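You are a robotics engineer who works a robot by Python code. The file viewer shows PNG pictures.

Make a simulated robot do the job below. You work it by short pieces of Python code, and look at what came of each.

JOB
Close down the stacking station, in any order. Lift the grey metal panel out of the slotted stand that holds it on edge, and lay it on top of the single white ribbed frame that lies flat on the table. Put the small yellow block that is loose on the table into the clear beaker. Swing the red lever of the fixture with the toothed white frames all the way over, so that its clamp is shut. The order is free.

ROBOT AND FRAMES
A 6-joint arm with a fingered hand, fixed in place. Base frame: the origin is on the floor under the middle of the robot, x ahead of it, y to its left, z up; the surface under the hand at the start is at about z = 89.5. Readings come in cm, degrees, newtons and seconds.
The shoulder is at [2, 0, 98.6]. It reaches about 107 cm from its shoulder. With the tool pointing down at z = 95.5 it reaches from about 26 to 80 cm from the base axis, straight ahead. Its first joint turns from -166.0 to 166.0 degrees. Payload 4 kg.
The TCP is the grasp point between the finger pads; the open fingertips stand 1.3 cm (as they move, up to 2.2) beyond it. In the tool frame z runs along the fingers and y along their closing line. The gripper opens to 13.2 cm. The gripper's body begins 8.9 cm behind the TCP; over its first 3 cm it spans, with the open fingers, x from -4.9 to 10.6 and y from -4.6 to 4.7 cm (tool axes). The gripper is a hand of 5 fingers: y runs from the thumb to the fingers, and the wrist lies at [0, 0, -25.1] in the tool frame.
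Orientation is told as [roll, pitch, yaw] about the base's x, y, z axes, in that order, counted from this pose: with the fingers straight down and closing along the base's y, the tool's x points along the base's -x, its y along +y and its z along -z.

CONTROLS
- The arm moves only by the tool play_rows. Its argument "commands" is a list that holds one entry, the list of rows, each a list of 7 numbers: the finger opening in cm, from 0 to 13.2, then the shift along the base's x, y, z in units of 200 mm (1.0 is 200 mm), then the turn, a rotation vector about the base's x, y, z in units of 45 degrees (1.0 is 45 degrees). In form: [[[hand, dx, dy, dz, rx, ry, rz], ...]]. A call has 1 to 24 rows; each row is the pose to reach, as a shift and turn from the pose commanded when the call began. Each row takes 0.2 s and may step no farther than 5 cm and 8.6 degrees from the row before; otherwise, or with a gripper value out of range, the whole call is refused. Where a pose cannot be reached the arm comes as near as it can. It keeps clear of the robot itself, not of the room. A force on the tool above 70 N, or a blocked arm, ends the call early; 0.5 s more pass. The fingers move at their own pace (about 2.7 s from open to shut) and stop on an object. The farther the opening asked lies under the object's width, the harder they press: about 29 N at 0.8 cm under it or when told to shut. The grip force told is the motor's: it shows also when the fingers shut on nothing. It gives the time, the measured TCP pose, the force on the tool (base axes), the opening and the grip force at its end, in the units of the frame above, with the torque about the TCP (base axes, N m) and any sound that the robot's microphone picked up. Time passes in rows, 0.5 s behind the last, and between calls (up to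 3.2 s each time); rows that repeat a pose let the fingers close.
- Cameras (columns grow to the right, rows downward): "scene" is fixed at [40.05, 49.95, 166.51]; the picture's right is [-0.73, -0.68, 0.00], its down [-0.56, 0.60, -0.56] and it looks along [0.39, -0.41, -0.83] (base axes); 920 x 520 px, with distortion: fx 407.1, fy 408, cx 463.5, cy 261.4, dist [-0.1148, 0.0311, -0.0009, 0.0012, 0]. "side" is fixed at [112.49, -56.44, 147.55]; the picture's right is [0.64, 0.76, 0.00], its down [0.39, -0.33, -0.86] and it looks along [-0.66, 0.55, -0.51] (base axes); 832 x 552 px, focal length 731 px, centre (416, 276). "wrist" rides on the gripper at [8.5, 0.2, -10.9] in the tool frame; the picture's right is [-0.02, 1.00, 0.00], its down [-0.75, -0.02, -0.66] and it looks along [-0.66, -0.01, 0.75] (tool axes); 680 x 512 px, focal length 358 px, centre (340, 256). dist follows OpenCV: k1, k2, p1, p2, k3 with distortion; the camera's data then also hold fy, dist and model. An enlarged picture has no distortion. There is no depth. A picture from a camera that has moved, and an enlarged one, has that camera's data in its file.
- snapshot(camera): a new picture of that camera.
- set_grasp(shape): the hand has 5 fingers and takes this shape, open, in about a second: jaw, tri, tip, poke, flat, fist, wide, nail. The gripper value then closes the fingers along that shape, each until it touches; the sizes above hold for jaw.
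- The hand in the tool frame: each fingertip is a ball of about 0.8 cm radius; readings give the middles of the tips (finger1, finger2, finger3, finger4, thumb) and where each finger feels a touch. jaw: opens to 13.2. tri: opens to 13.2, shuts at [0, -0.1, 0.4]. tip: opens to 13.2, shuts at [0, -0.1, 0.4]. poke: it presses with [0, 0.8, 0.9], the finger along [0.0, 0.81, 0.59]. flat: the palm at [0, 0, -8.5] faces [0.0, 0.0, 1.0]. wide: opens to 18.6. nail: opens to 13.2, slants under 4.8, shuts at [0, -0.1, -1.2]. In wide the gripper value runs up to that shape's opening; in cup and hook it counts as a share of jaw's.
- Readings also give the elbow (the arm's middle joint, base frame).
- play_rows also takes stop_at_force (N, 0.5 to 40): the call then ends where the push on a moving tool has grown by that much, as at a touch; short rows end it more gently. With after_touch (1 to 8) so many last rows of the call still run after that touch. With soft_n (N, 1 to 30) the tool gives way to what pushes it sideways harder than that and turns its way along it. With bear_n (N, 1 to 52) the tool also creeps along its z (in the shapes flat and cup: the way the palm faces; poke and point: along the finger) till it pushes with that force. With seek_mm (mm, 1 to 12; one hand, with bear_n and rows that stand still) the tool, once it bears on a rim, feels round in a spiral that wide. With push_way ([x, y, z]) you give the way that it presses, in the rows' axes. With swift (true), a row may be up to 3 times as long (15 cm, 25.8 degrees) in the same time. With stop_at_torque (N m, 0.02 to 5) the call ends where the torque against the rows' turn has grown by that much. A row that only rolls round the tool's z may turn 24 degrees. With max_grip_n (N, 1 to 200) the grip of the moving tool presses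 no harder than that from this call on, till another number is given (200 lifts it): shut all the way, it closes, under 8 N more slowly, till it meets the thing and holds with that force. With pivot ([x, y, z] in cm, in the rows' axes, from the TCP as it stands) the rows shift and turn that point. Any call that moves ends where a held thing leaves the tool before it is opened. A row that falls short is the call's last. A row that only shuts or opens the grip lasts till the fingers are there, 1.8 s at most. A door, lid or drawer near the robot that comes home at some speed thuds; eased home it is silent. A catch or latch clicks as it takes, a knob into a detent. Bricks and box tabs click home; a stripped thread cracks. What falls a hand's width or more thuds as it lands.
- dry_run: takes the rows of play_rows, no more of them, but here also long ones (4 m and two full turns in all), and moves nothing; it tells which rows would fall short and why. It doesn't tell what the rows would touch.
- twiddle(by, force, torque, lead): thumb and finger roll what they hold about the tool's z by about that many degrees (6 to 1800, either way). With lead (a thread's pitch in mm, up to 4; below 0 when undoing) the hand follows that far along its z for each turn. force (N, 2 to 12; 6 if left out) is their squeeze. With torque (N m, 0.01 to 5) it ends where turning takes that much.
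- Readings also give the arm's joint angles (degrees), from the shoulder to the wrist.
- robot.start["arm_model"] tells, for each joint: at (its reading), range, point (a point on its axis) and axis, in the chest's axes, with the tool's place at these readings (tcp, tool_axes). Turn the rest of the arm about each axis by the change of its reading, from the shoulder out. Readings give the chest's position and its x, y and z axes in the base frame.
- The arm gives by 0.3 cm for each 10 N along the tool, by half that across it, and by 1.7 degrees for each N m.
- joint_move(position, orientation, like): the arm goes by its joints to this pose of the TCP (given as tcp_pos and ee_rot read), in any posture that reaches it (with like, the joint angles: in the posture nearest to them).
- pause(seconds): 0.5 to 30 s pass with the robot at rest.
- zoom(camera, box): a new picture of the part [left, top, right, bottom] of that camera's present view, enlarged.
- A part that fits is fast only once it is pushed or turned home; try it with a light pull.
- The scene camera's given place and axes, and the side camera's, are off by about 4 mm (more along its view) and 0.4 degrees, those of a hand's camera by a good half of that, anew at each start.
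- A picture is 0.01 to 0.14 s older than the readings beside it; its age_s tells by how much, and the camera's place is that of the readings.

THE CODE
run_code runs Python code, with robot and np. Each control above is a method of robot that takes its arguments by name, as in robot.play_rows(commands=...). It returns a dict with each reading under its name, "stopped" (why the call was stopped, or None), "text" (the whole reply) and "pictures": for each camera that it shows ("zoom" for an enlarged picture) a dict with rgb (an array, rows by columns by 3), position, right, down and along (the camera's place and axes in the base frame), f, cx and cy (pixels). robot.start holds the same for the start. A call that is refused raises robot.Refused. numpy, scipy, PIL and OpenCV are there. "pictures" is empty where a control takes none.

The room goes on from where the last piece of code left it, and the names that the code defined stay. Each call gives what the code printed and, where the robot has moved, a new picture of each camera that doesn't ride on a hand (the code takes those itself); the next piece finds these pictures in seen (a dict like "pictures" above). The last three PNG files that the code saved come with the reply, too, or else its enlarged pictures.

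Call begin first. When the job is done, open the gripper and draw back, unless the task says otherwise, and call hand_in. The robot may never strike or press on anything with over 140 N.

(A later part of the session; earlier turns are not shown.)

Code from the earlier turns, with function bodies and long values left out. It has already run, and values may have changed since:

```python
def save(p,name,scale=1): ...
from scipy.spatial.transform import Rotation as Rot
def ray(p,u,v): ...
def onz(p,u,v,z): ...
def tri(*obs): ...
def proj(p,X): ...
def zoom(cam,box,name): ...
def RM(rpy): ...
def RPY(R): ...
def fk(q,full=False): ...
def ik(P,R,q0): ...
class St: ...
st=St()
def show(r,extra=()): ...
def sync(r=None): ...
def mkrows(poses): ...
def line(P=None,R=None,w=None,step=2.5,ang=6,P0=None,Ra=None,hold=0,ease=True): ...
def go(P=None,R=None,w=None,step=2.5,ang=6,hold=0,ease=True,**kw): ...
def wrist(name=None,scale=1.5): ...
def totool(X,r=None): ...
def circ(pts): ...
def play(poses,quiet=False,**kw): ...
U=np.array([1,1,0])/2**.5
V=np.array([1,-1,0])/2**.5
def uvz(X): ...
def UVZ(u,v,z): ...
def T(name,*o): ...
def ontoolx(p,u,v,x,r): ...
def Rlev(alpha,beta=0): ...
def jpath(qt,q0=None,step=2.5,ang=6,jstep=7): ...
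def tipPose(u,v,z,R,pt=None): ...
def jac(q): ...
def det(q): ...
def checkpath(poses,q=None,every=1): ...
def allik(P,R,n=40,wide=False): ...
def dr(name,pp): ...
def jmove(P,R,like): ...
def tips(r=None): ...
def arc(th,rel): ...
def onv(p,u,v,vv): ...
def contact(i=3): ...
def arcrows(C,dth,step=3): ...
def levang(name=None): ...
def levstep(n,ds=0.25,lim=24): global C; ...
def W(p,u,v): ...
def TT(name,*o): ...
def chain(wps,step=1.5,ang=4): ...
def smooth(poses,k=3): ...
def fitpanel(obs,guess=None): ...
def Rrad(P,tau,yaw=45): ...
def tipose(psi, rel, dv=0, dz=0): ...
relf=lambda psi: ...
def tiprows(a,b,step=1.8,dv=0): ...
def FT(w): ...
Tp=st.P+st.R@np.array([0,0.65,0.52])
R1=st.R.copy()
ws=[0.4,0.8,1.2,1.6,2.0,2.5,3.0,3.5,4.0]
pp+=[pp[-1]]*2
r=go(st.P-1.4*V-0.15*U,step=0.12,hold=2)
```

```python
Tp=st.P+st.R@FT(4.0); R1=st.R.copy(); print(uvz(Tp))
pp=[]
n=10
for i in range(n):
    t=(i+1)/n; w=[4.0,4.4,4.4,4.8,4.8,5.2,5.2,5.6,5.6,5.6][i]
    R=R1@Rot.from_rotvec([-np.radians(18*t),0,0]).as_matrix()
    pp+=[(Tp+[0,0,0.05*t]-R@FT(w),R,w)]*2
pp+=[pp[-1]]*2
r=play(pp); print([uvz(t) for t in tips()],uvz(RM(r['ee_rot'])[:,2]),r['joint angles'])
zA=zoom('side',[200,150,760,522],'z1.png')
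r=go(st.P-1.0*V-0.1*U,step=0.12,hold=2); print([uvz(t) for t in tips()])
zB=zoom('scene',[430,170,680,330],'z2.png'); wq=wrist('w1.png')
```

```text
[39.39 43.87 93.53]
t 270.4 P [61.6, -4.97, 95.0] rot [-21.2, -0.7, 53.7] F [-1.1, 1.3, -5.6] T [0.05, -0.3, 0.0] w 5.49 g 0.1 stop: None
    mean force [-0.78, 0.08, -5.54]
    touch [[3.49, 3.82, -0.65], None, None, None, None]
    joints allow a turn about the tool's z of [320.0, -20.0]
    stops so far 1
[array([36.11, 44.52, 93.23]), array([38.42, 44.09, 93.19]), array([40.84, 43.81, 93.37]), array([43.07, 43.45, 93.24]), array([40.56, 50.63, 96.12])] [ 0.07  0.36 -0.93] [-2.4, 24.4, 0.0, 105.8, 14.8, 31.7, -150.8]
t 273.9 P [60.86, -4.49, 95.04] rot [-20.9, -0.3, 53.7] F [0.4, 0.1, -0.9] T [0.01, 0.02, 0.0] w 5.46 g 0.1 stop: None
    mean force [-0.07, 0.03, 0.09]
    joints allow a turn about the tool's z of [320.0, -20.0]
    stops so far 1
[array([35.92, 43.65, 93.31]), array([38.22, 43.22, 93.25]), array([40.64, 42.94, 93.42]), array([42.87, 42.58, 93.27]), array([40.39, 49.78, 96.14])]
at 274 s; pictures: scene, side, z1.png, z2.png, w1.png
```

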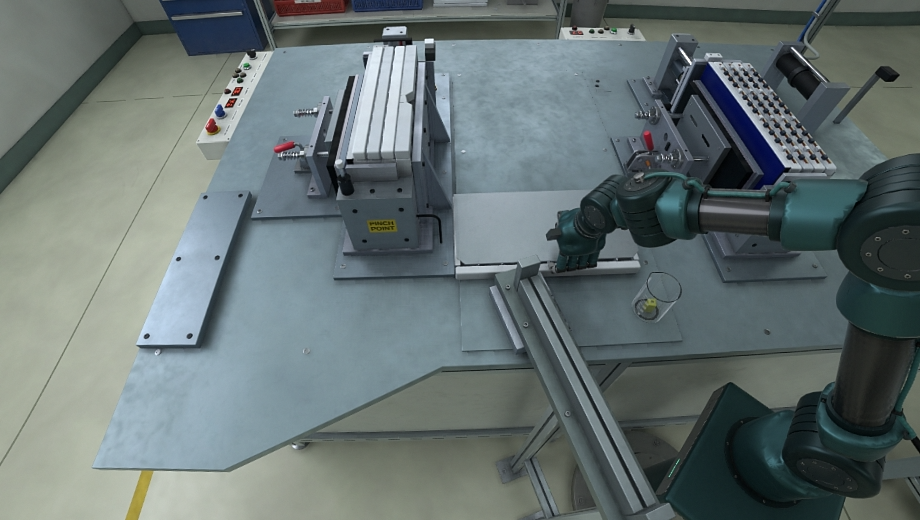

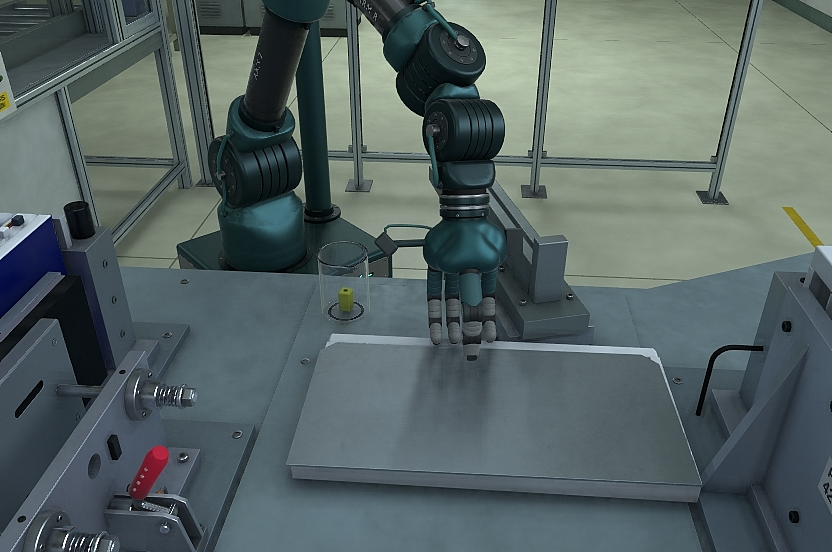

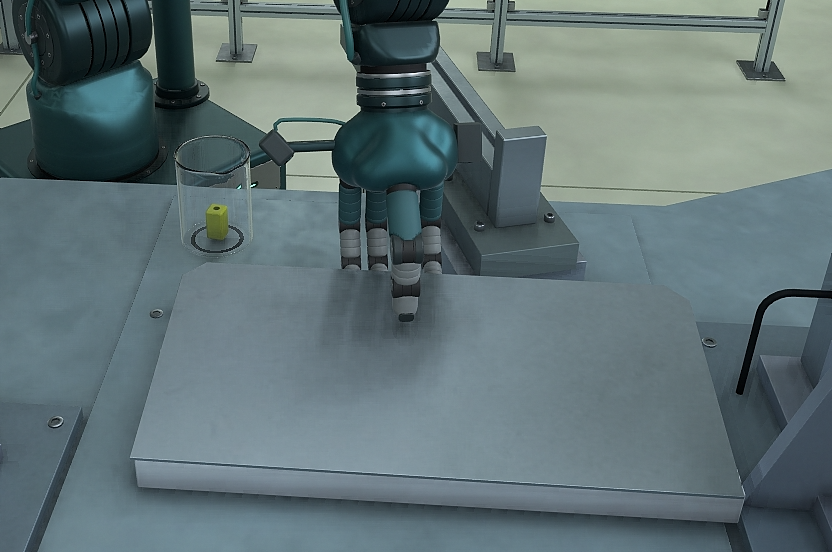

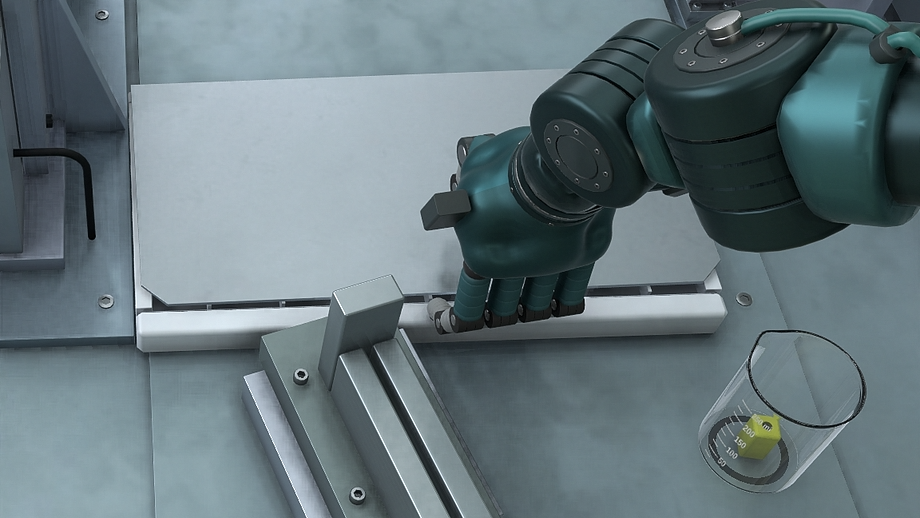

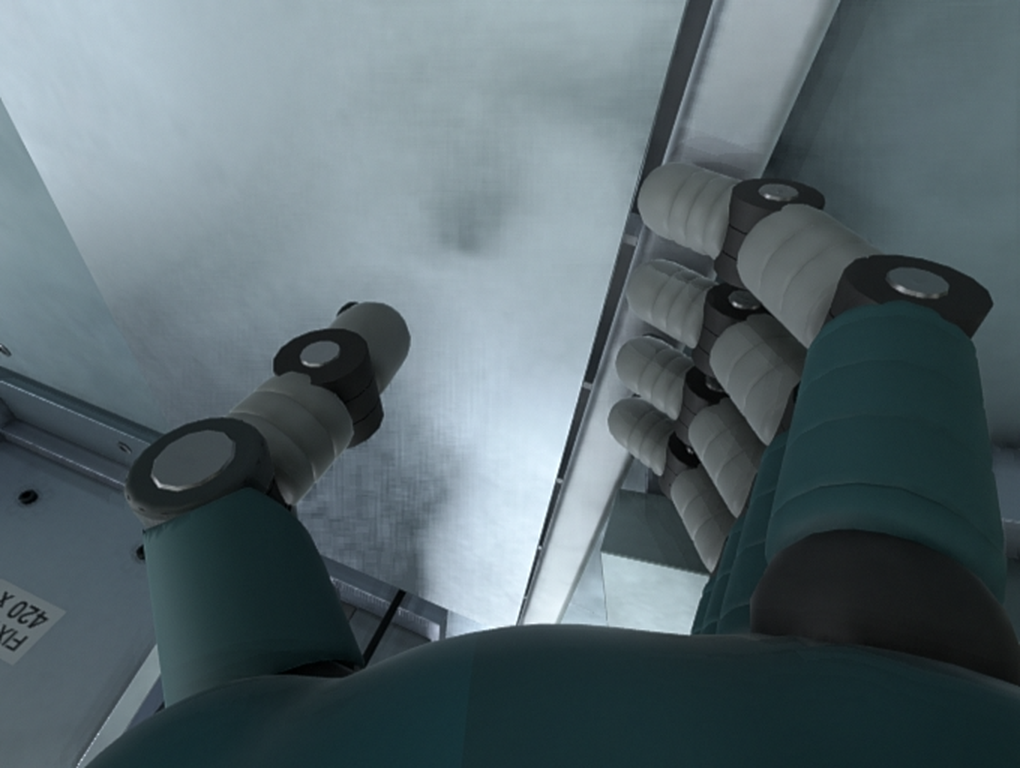

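```python
r=go(st.P+[0,0,4],step=1,quiet=True)
pp=line([52,-20,108],RM([0,0,45]),step=2,ang=4); checkpath(pp,every=4)
r=play(pp); print(r['joint angles'])
zA=zoom('side',[270,270,730,552],'z1.png'); zB=zoom('scene',[430,170,680,310],'z2.png'); wq=wrist('w1.png')
```

```text
0 [60.35 -4.98 99.64] [-20.  -1.  53.] [  -3.   20.    0.  104.   16.   38. -152.] 0.0 det -0.49
4 [ 57.19 -10.66 102.8 ] [-13.  -1.  50.] [   7.   18.    0.  100.   10.   51. -155.] 0.0 det -0.405
8 [ 53.73 -16.89 106.27] [-4. -0. 47.] [  17.   18.    0.   93.    4.   65. -157.] 0.0 det -0.285
11 [ 52. -20. 108.] [ 0.  0. 45.] [  22.   19.    0.   89.    0.   72. -157.] 0.0 det -0.212
t 278.2 P [52.08, -19.93, 107.77] rot [-0.2, 0.1, 44.9] F [-0.4, 0.0, -0.1] T [0.0, -0.06, 0.02] w 5.45 g 0.0 stop: None
    joints allow a turn about the tool's z of [330.0, -10.0]
    stops so far 1
[21.7, 19.1, 0.0, 89.1, 0.4, 71.8, -157.0]
at 278 s; pictures: scene, side, z1.png, z2.png, w1.png
```

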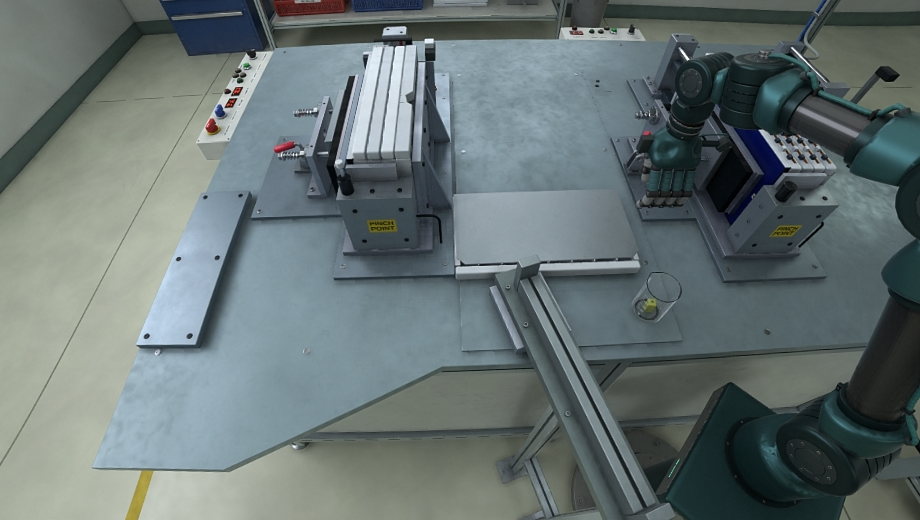

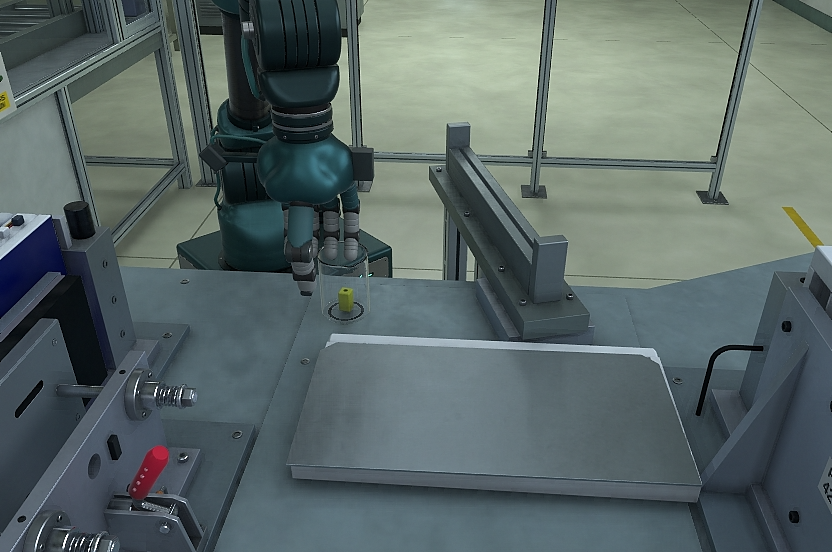

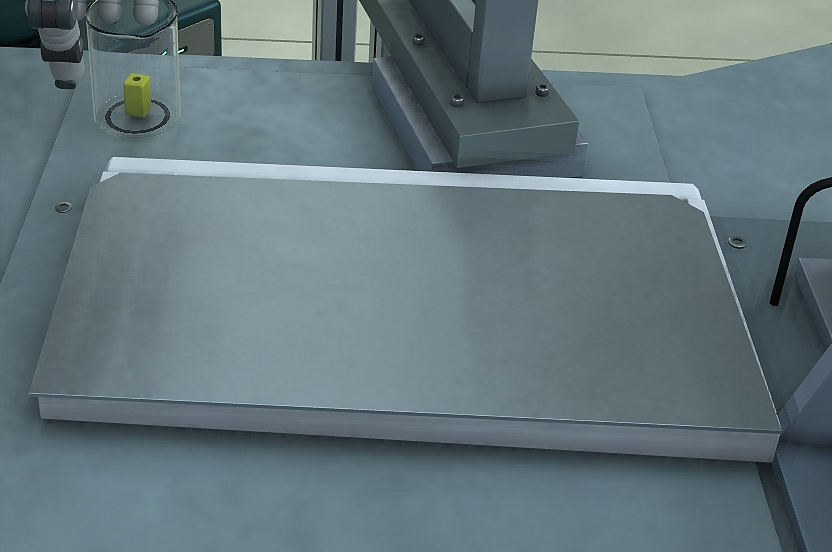

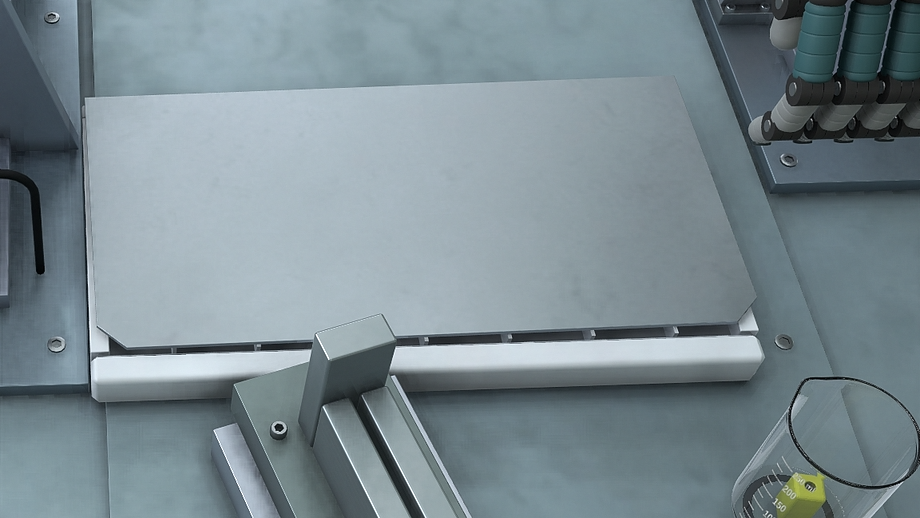

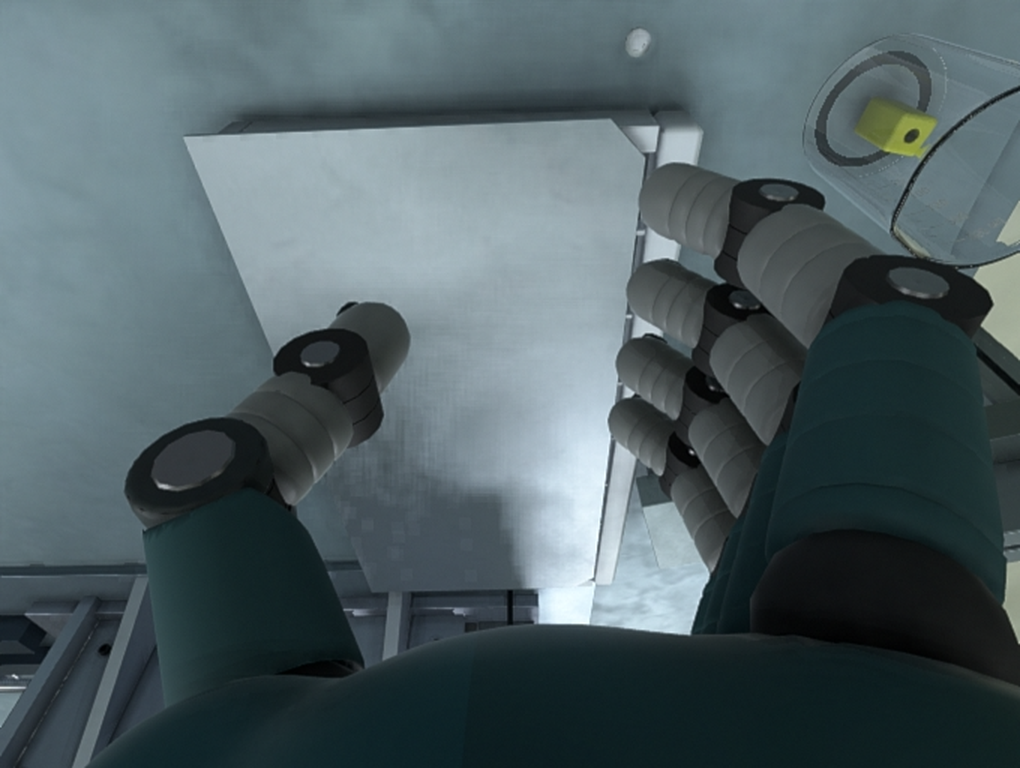

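```python
T('nb',(zA,30,393),(zB,675,76)); T('fb',(zA,781,429),(zB,85,97)); T('nt',(zA,120,173),(zB,738,321)); T('ft',(zA,672,195),(zB,128,349))
print('wrist: panel nb',uvz(onz(wq,185/1.5,136/1.5,92.3)),'panel near edge',uvz(onz(wq,645/1.5,156/1.5,92.3)),uvz(onz(wq,595/1.5,579/1.5,92.3)),'panel fb',uvz(onz(wq,373/1.5,592/1.5,92.3)))
print('frame near bar inner/outer',uvz(onz(wq,659/1.5,127/1.5,92.0)),uvz(onz(wq,700/1.5,130/1.5,92.0)))
print('frame bottom far corner',uvz(onz(wq,237/1.5,121/1.5,89.5)))
```

```text
nb [ 61.47 -30.92  91.72] uvz [21.6  65.33 91.72] [0.13, 0.13]
fb [90.77 -0.51 91.85] uvz [63.82 64.55 91.85] [0.08, 0.08]
nt [ 47.34 -14.77  91.94] uvz [23.03 43.92 91.94] [0.15, 0.15]
ft [74.03 13.09 91.91] uvz [61.6  43.1  91.91] [0.11, 0.11]
wrist: panel nb [21.46 66.1  92.3 ] panel near edge [22.81 44.54 92.3 ] [61.88 43.69 92.3 ] panel fb [63.97 65.35 92.3 ]
frame near bar inner/outer [21.61 44.01 92.  ] [21.78 42.07 92.  ]
frame bottom far corner [21.59 64.79 89.5 ]
at 278 s; pictures: none, as the robot has not moved
```

```python
r=go([54,-18,106],RM([0,0,-45]),w=0.4,ang=8,max_grip_n=10); print(r['joint angles'],r['fingertips'])
Rn=Rrad(UVZ(40,70,93),14,yaw=-45); F1=np.array(r['fingertips'][0])
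Pn=lambda u,v,z: UVZ(u,v,z)-Rn@F1
pp=line(Pn(40.5,67.8,98),Rn,step=2); checkpath(pp,every=4)
r=play(pp); F1=np.array(r['fingertips'][0])
r=go(Pn(40.5,67.6,92.45),step=0.7,stop_at_force=4,hold=1); print([uvz(t) for t in tips()],r['joint angles'])
zA=zoom('side',[270,270,730,552],'z1.png'); wq=wrist('w1.png')
```

```text
t 281.3 P [53.97, -17.82, 105.64] rot [0.2, -0.1, -45.1] F [-0.9, 0.9, -0.1] T [0.03, 0.04, 0.02] w 0.41 g 0.1 stop: None
    joints allow a turn about the tool's z of [230.0, -110.0]
    stops so far 1
[19.3, 21.1, 0.0, 89.4, -0.6, 69.4, -63.6] [[3.54, 1.05, 0.52], [1.25, 1.01, 0.51], [-1.17, 1.0, 0.62], [-3.47, 0.99, 0.44], [-0.06, -1.21, 0.32]]
0 [ 54.65 -18.12 105.81] [  0.  -0. -45.] [ 19.  22.   0.  88.  -0.  70. -64.] 0.0 det -0.246
4 [ 61.43 -19.38 103.89] [  2.  -4. -45.] [ 18.  29.   0.  80.  -0.  67. -63.] 0.0 det -0.279
8 [ 68.86 -20.77 101.77] [  4.  -8. -45.] [ 17.  37.   0.  68.  -1.  66. -62.] 0.0 det -0.285
12 [ 76.29 -22.15  99.66] [  6. -11. -46.] [ 17.  47.   0.  53.  -1.  67. -61.] 0.0 det -0.233
14 [ 78.15 -22.5   99.13] [  7. -12. -46.] [ 17.  50.   0.  49.  -1.  68. -61.] 0.0 det -0.206
t 284.9 P [78.35, -22.6, 98.98] rot [7.0, -12.2, -45.8] F [-0.5, 1.0, 0.4] T [0.0, 0.03, 0.05] w 0.37 g 0.1 stop: None
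    joints allow a turn about the tool's z of [230.0, -110.0]
    stops so far 1
t 287.7 P [78.1, -22.42, 93.42] rot [7.0, -12.2, -45.9] F [0.2, -0.7, 0.3] T [-0.01, 0.03, 0.0] w 0.37 g 0.1 stop: None
    joints allow a turn about the tool's z of [230.0, -110.0]
    stops so far 1
[array([40.53, 67.72, 92.29]), array([40.45, 69.95, 92.78]), array([40.42, 72.34, 93.18]), array([40.35, 74.55, 93.84]), array([38.08, 71.17, 92.94])] [16.5, 50.8, 0.0, 55.9, -0.5, 59.3, -61.0]
at 288 s; pictures: scene, side, z1.png, w1.png
```

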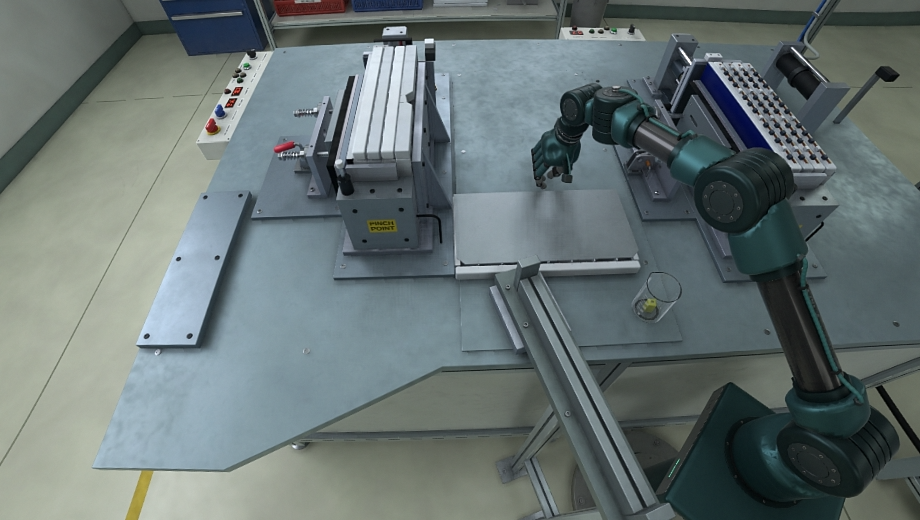

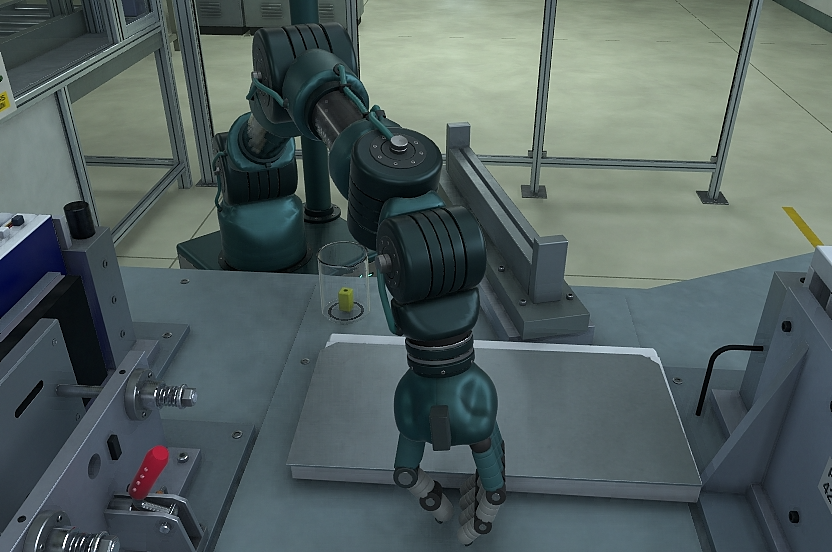

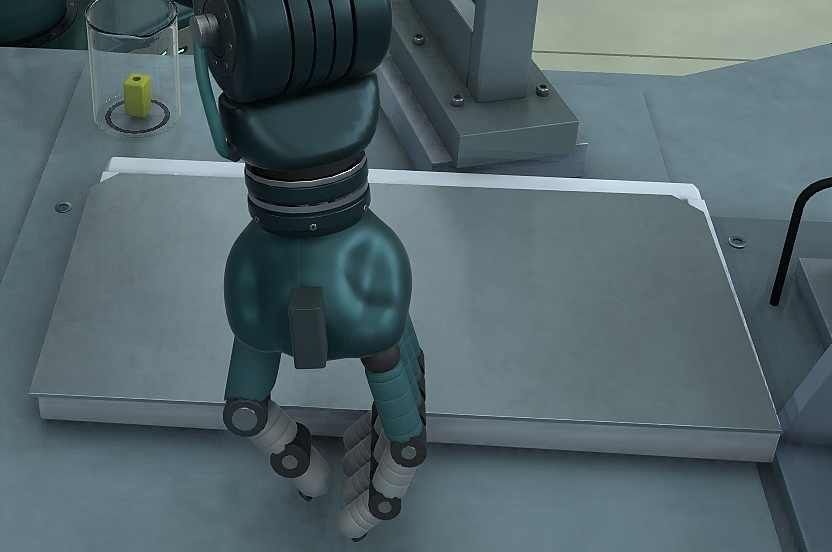

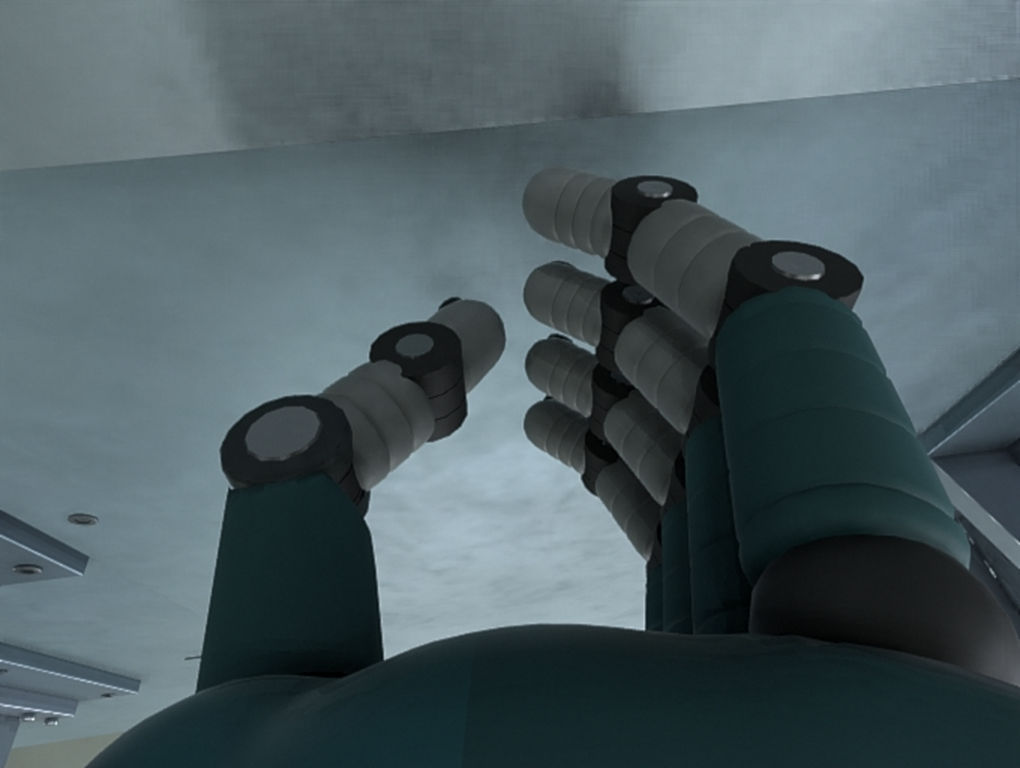

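```python
print(uvz(onz(wq,560/1.5,121/1.5,92.35)))
r=go(st.P-2.1*V+[0,0,0.08],step=0.12,hold=2,stop_at_force=12); print([uvz(t) for t in tips()][0])
zA=zoom('side',[270,270,730,552],'z1.png'); zB=zoom('scene',[430,170,680,310],'z2.png'); wq=wrist('w1.png')
```

```text
[40.48 65.65 92.35]
t 291.3 P [77.28, -21.4, 93.44] rot [7.3, -13.0, -46.2] F [2.6, -3.6, 2.1] T [-0.13, -0.23, -0.11] w 0.37 g 0.1 stop: stopped in row 15: the force on the tool changed by as much as was asked; the commanded pose now lies on the row's line, as far along as the tool got
    touch [[4.21, 1.45, 0.07], None, None, None, None]
    joints allow a turn about the tool's z of [230.0, -110.0]
    stops so far 1
    stopped in row 15 the force on the tool changed by as much as was asked; the commanded pose now lies on the row's line, as far along as the tool got
[40.69 66.44 92.27]
at 291 s; pictures: scene, side, z1.png, z2.png, w1.png
```

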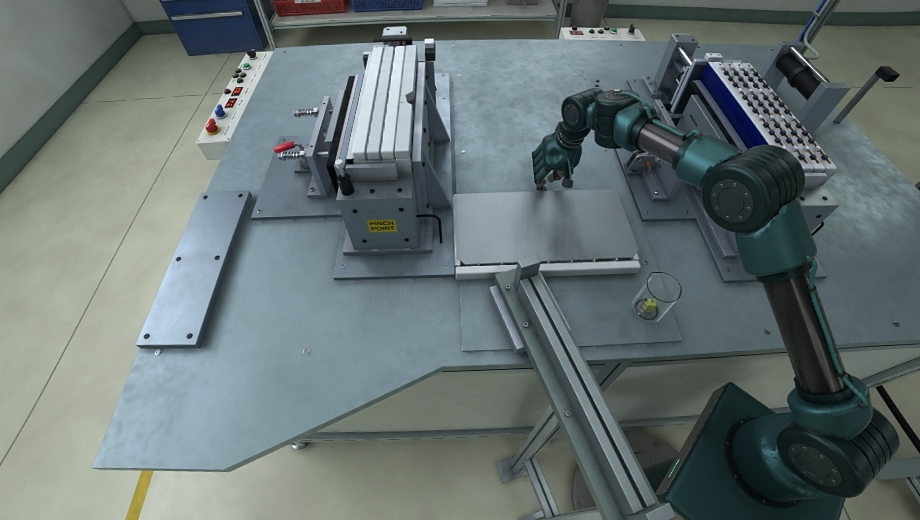

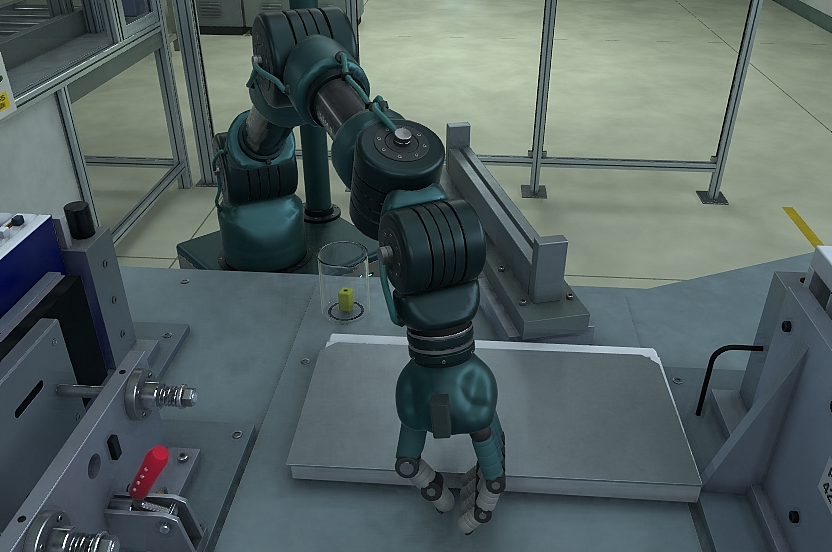

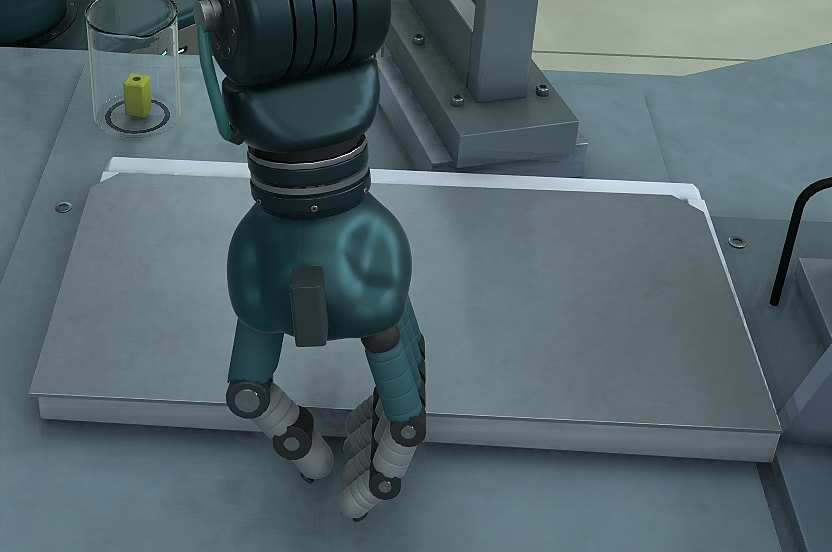

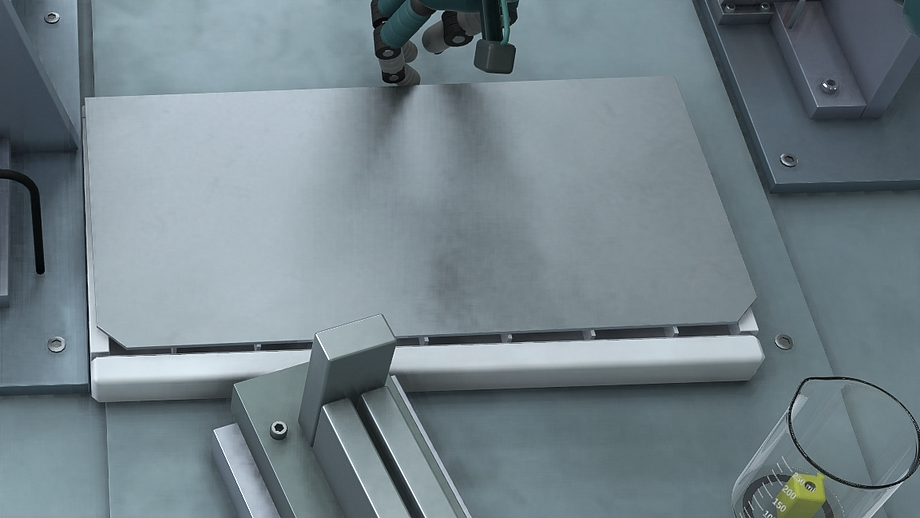

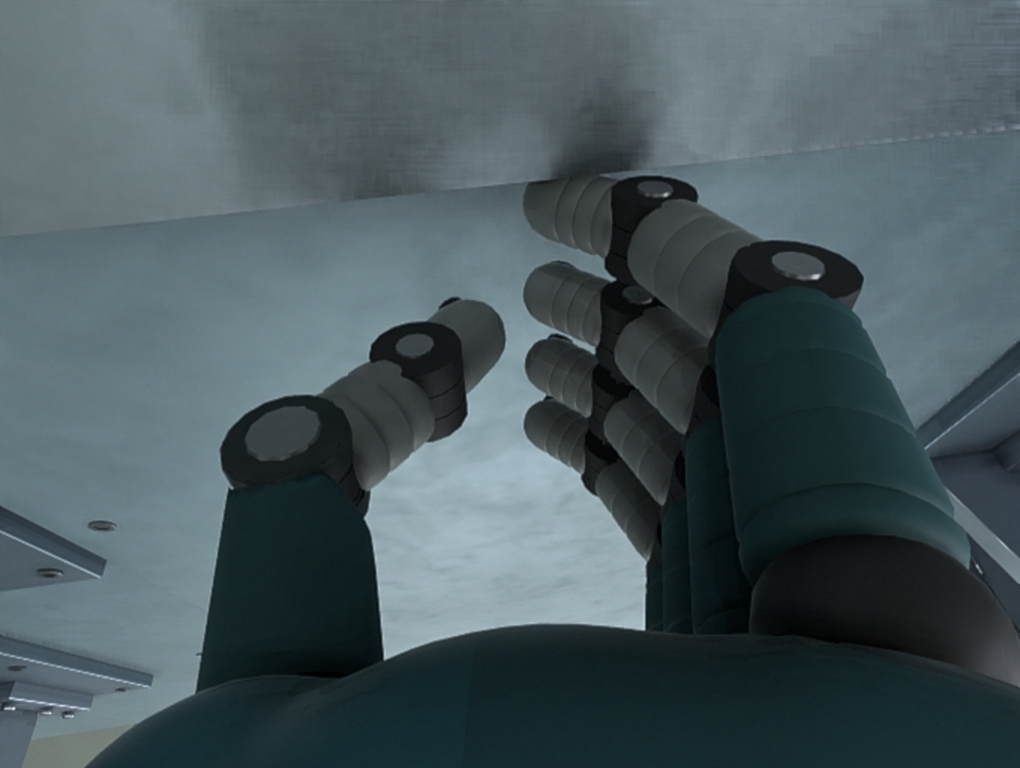

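```python
for k in range(8):
    r=play([(st.P-0.16*V+[0,0,0.02],st.R,st.w)]*3,quiet=True)
    F=uvz(np.array(r.get('mean force',r['contact_force']))); t=uvz(tips()[0]); print(k,t,F,r.get('touch'))
    if np.linalg.norm(F)>20 or t[1]<65.62: break
zA=zoom('side',[270,270,730,552],'z1.png'); zB=zoom('scene',[430,170,680,310],'z2.png'); wq=wrist('w1.png')
```

```text
0 [40.56 66.41 92.22] [-0.6   7.94  3.2 ] [[4.1, 1.48, 0.1], None, None, None, None]
1 [40.56 66.29 92.28] [-0.8   8.    3.67] [[4.12, 1.35, 0.23], None, None, None, None]
2 [40.57 66.26 92.3 ] [-0.19  8.61  3.62] [[4.09, 1.39, 0.2], None, None, None, None]
3 [40.65 66.07 92.38] [-0.18  7.7   3.69] [[4.12, 1.22, 0.3], None, None, None, None]
4 [40.56 65.69 92.44] [-0.54  8.08  4.18] [[4.07, 1.21, 0.31], None, None, None, None]
5 [40.71 65.62 92.55] [-1.12  9.23  2.88] [[4.04, 1.32, 0.35], None, None, None, None]
at 296 s; pictures: scene, side, z1.png, z2.png, w1.png
```

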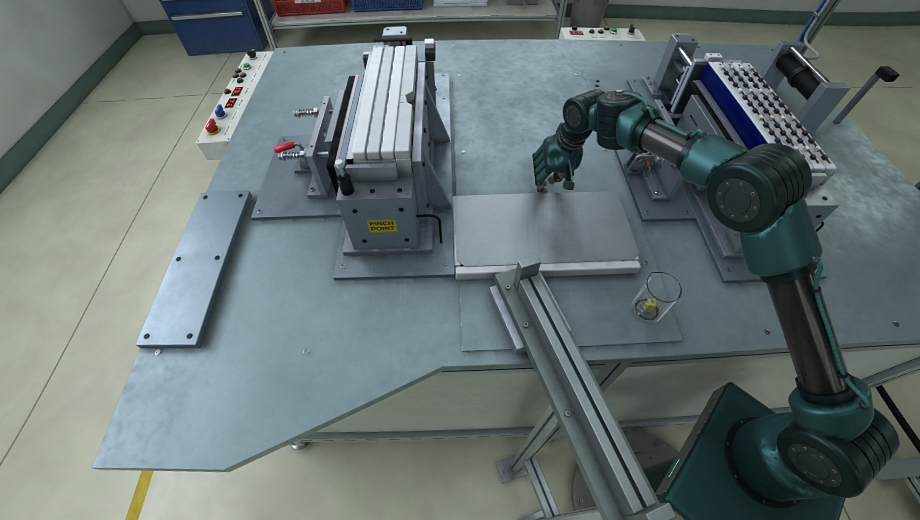

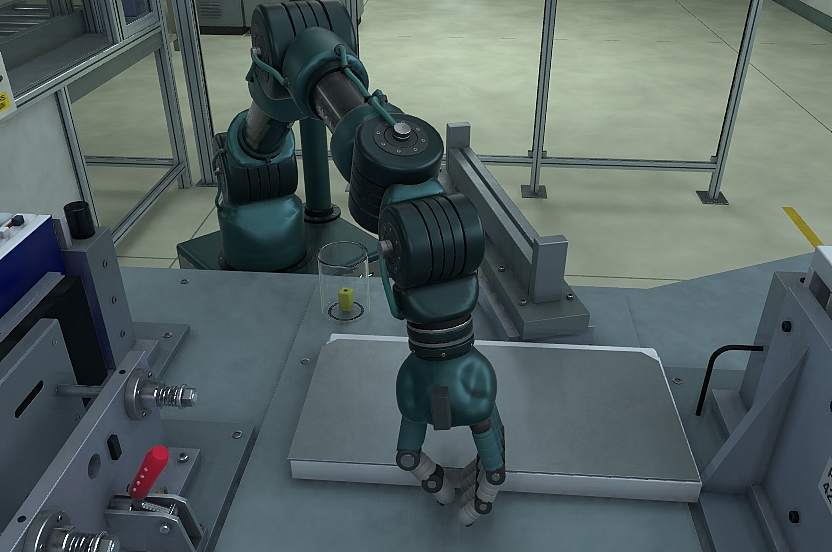

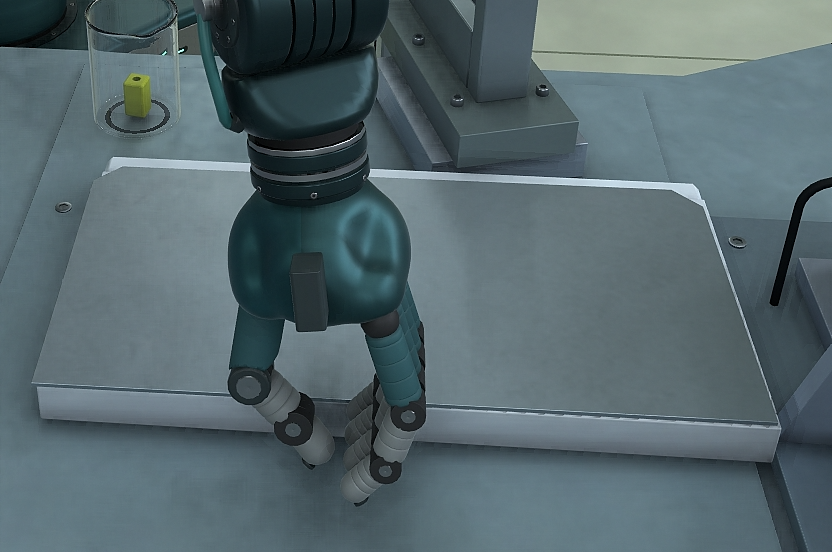

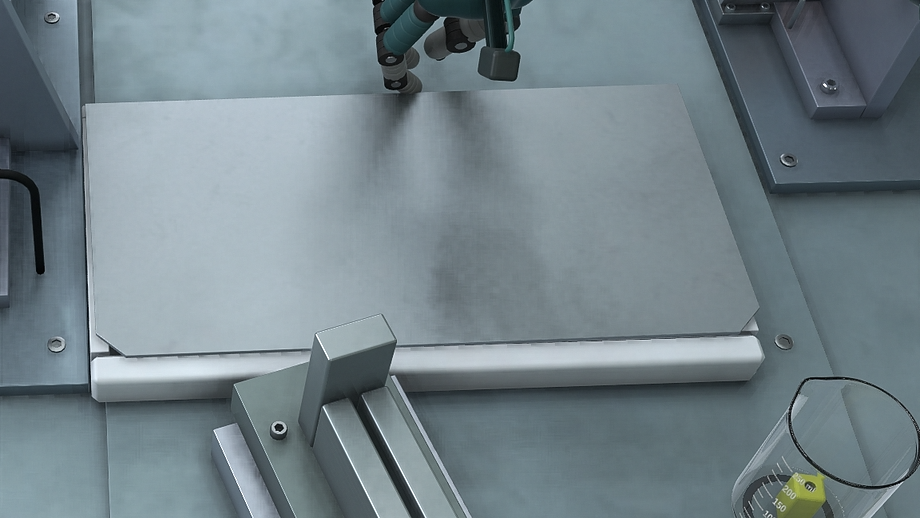

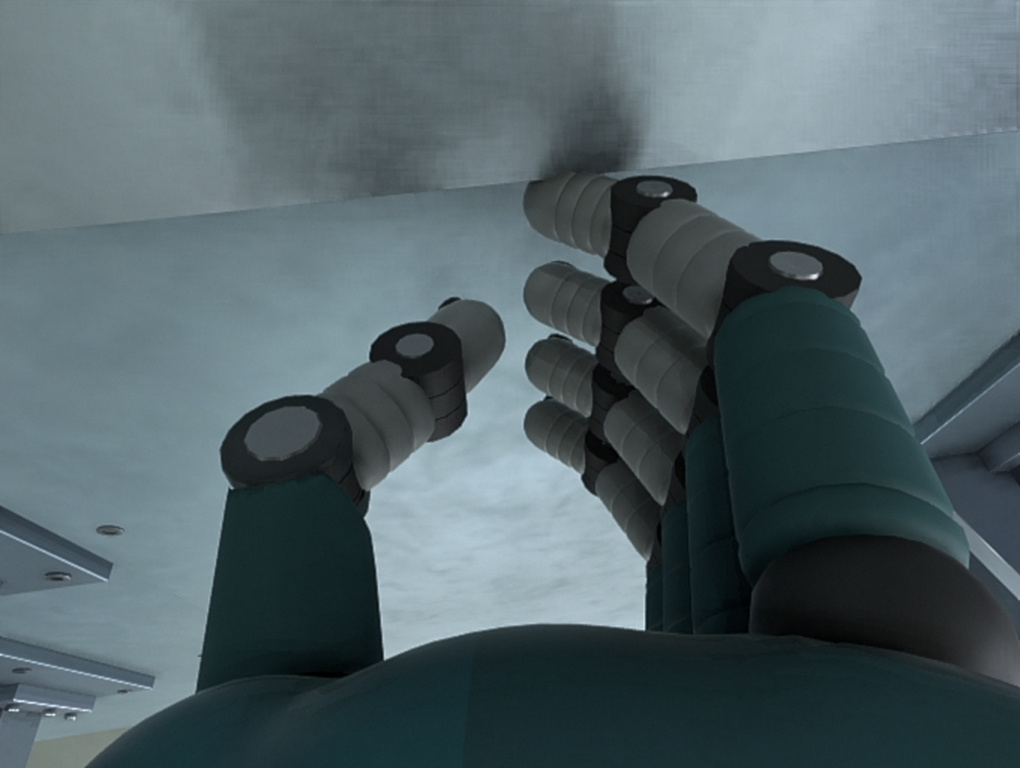

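```python
r=go(st.P+1.5*V,step=0.5,quiet=True)
r=go(st.P+[0,0,6],step=1.5,quiet=True)
r=go([54,-18,107],RM([0,0,-45]),step=2,quiet=True); print(r['joint angles'])
r=go([45,-17,126],RM([0,0,0]),w=13.2,step=3,hold=4); print(r['joint angles'])
r=robot.pause(seconds=2); st.last=r; show(r)
print('lever',levang())
zA=zoom('side',[60,220,730,552],'z1.png'); zB=zoom('scene',[430,120,730,330],'z2.png'); wq=wrist('w1.png')
```

```text
[19.6, 21.2, 0.0, 87.4, -1.4, 72.3, -63.3]
t 305.5 P [44.89, -17.09, 125.99] rot [0.0, 0.7, 0.3] F [-0.8, -0.3, -0.5] T [0.02, 0.0, -0.01] w 13.14 g 0.0 stop: None
    mean force [-0.22, -0.16, 0.22]
    joints allow a turn about the tool's z of [280.0, -60.0]
    stops so far 1
[21.9, 9.6, 0.0, 73.4, -2.4, 97.8, -109.7]
t 307.5 P [44.9, -17.09, 125.98] rot [0.0, 0.7, 0.3] F [0.1, -0.5, 0.8] T [-0.01, -0.02, 0.01] w 13.14 g 0.1 stop: None
    mean force [-0.07, -0.11, 0.06]
    stops so far 1
lever (4, 70.59)
at 308 s; pictures: scene, side, z1.png, z2.png, w1.png
```

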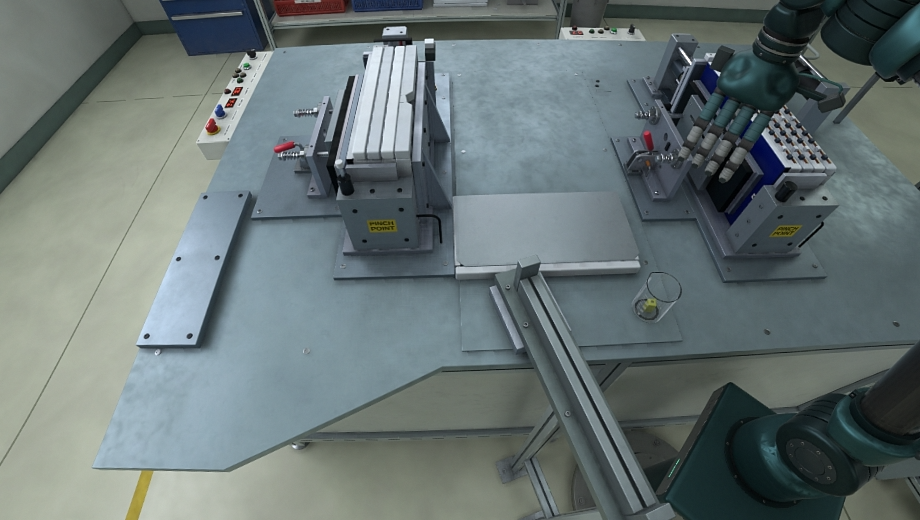

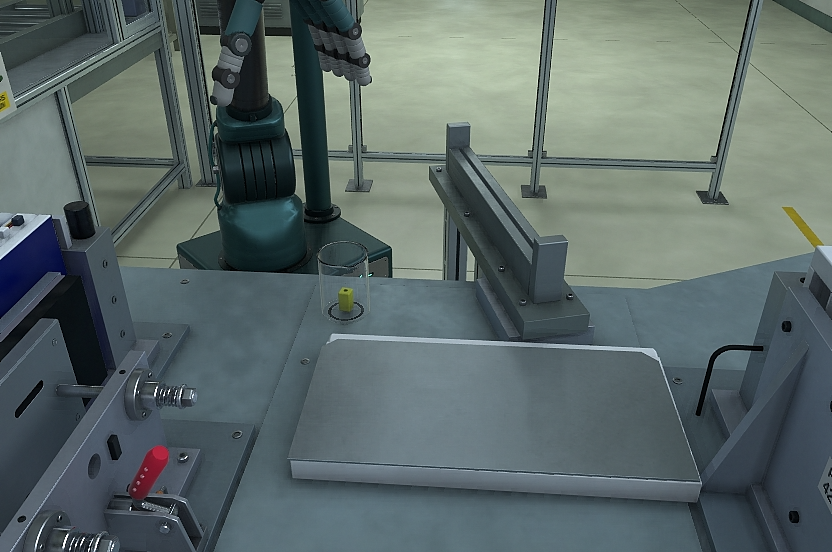

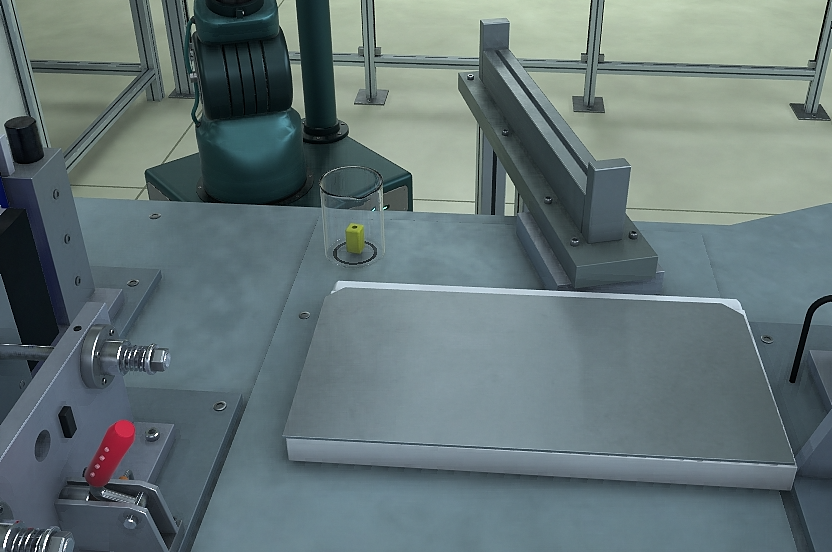

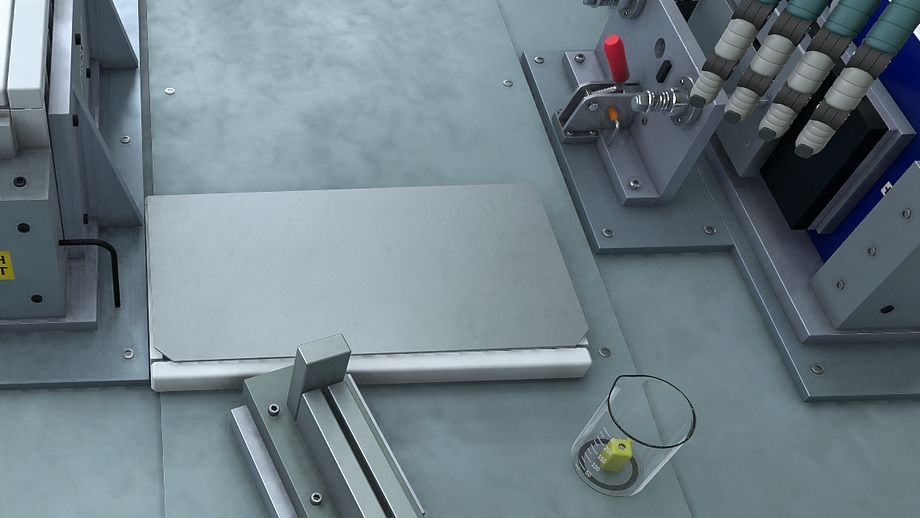

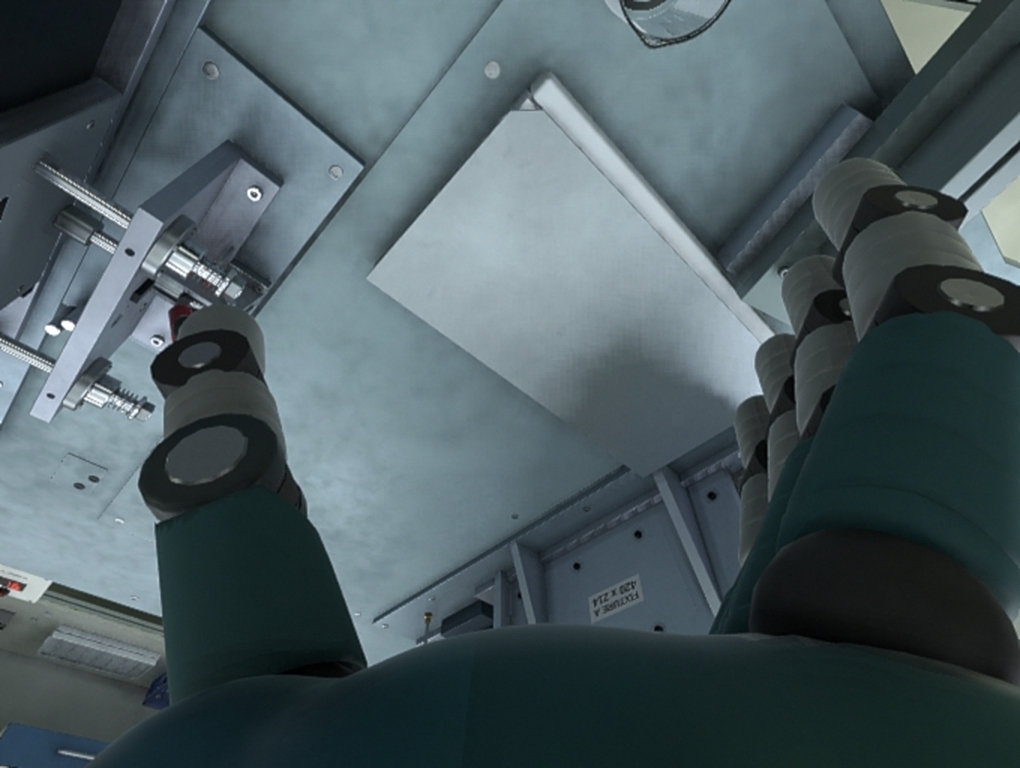

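Request:
hand_in()

```text
Handed in.
```

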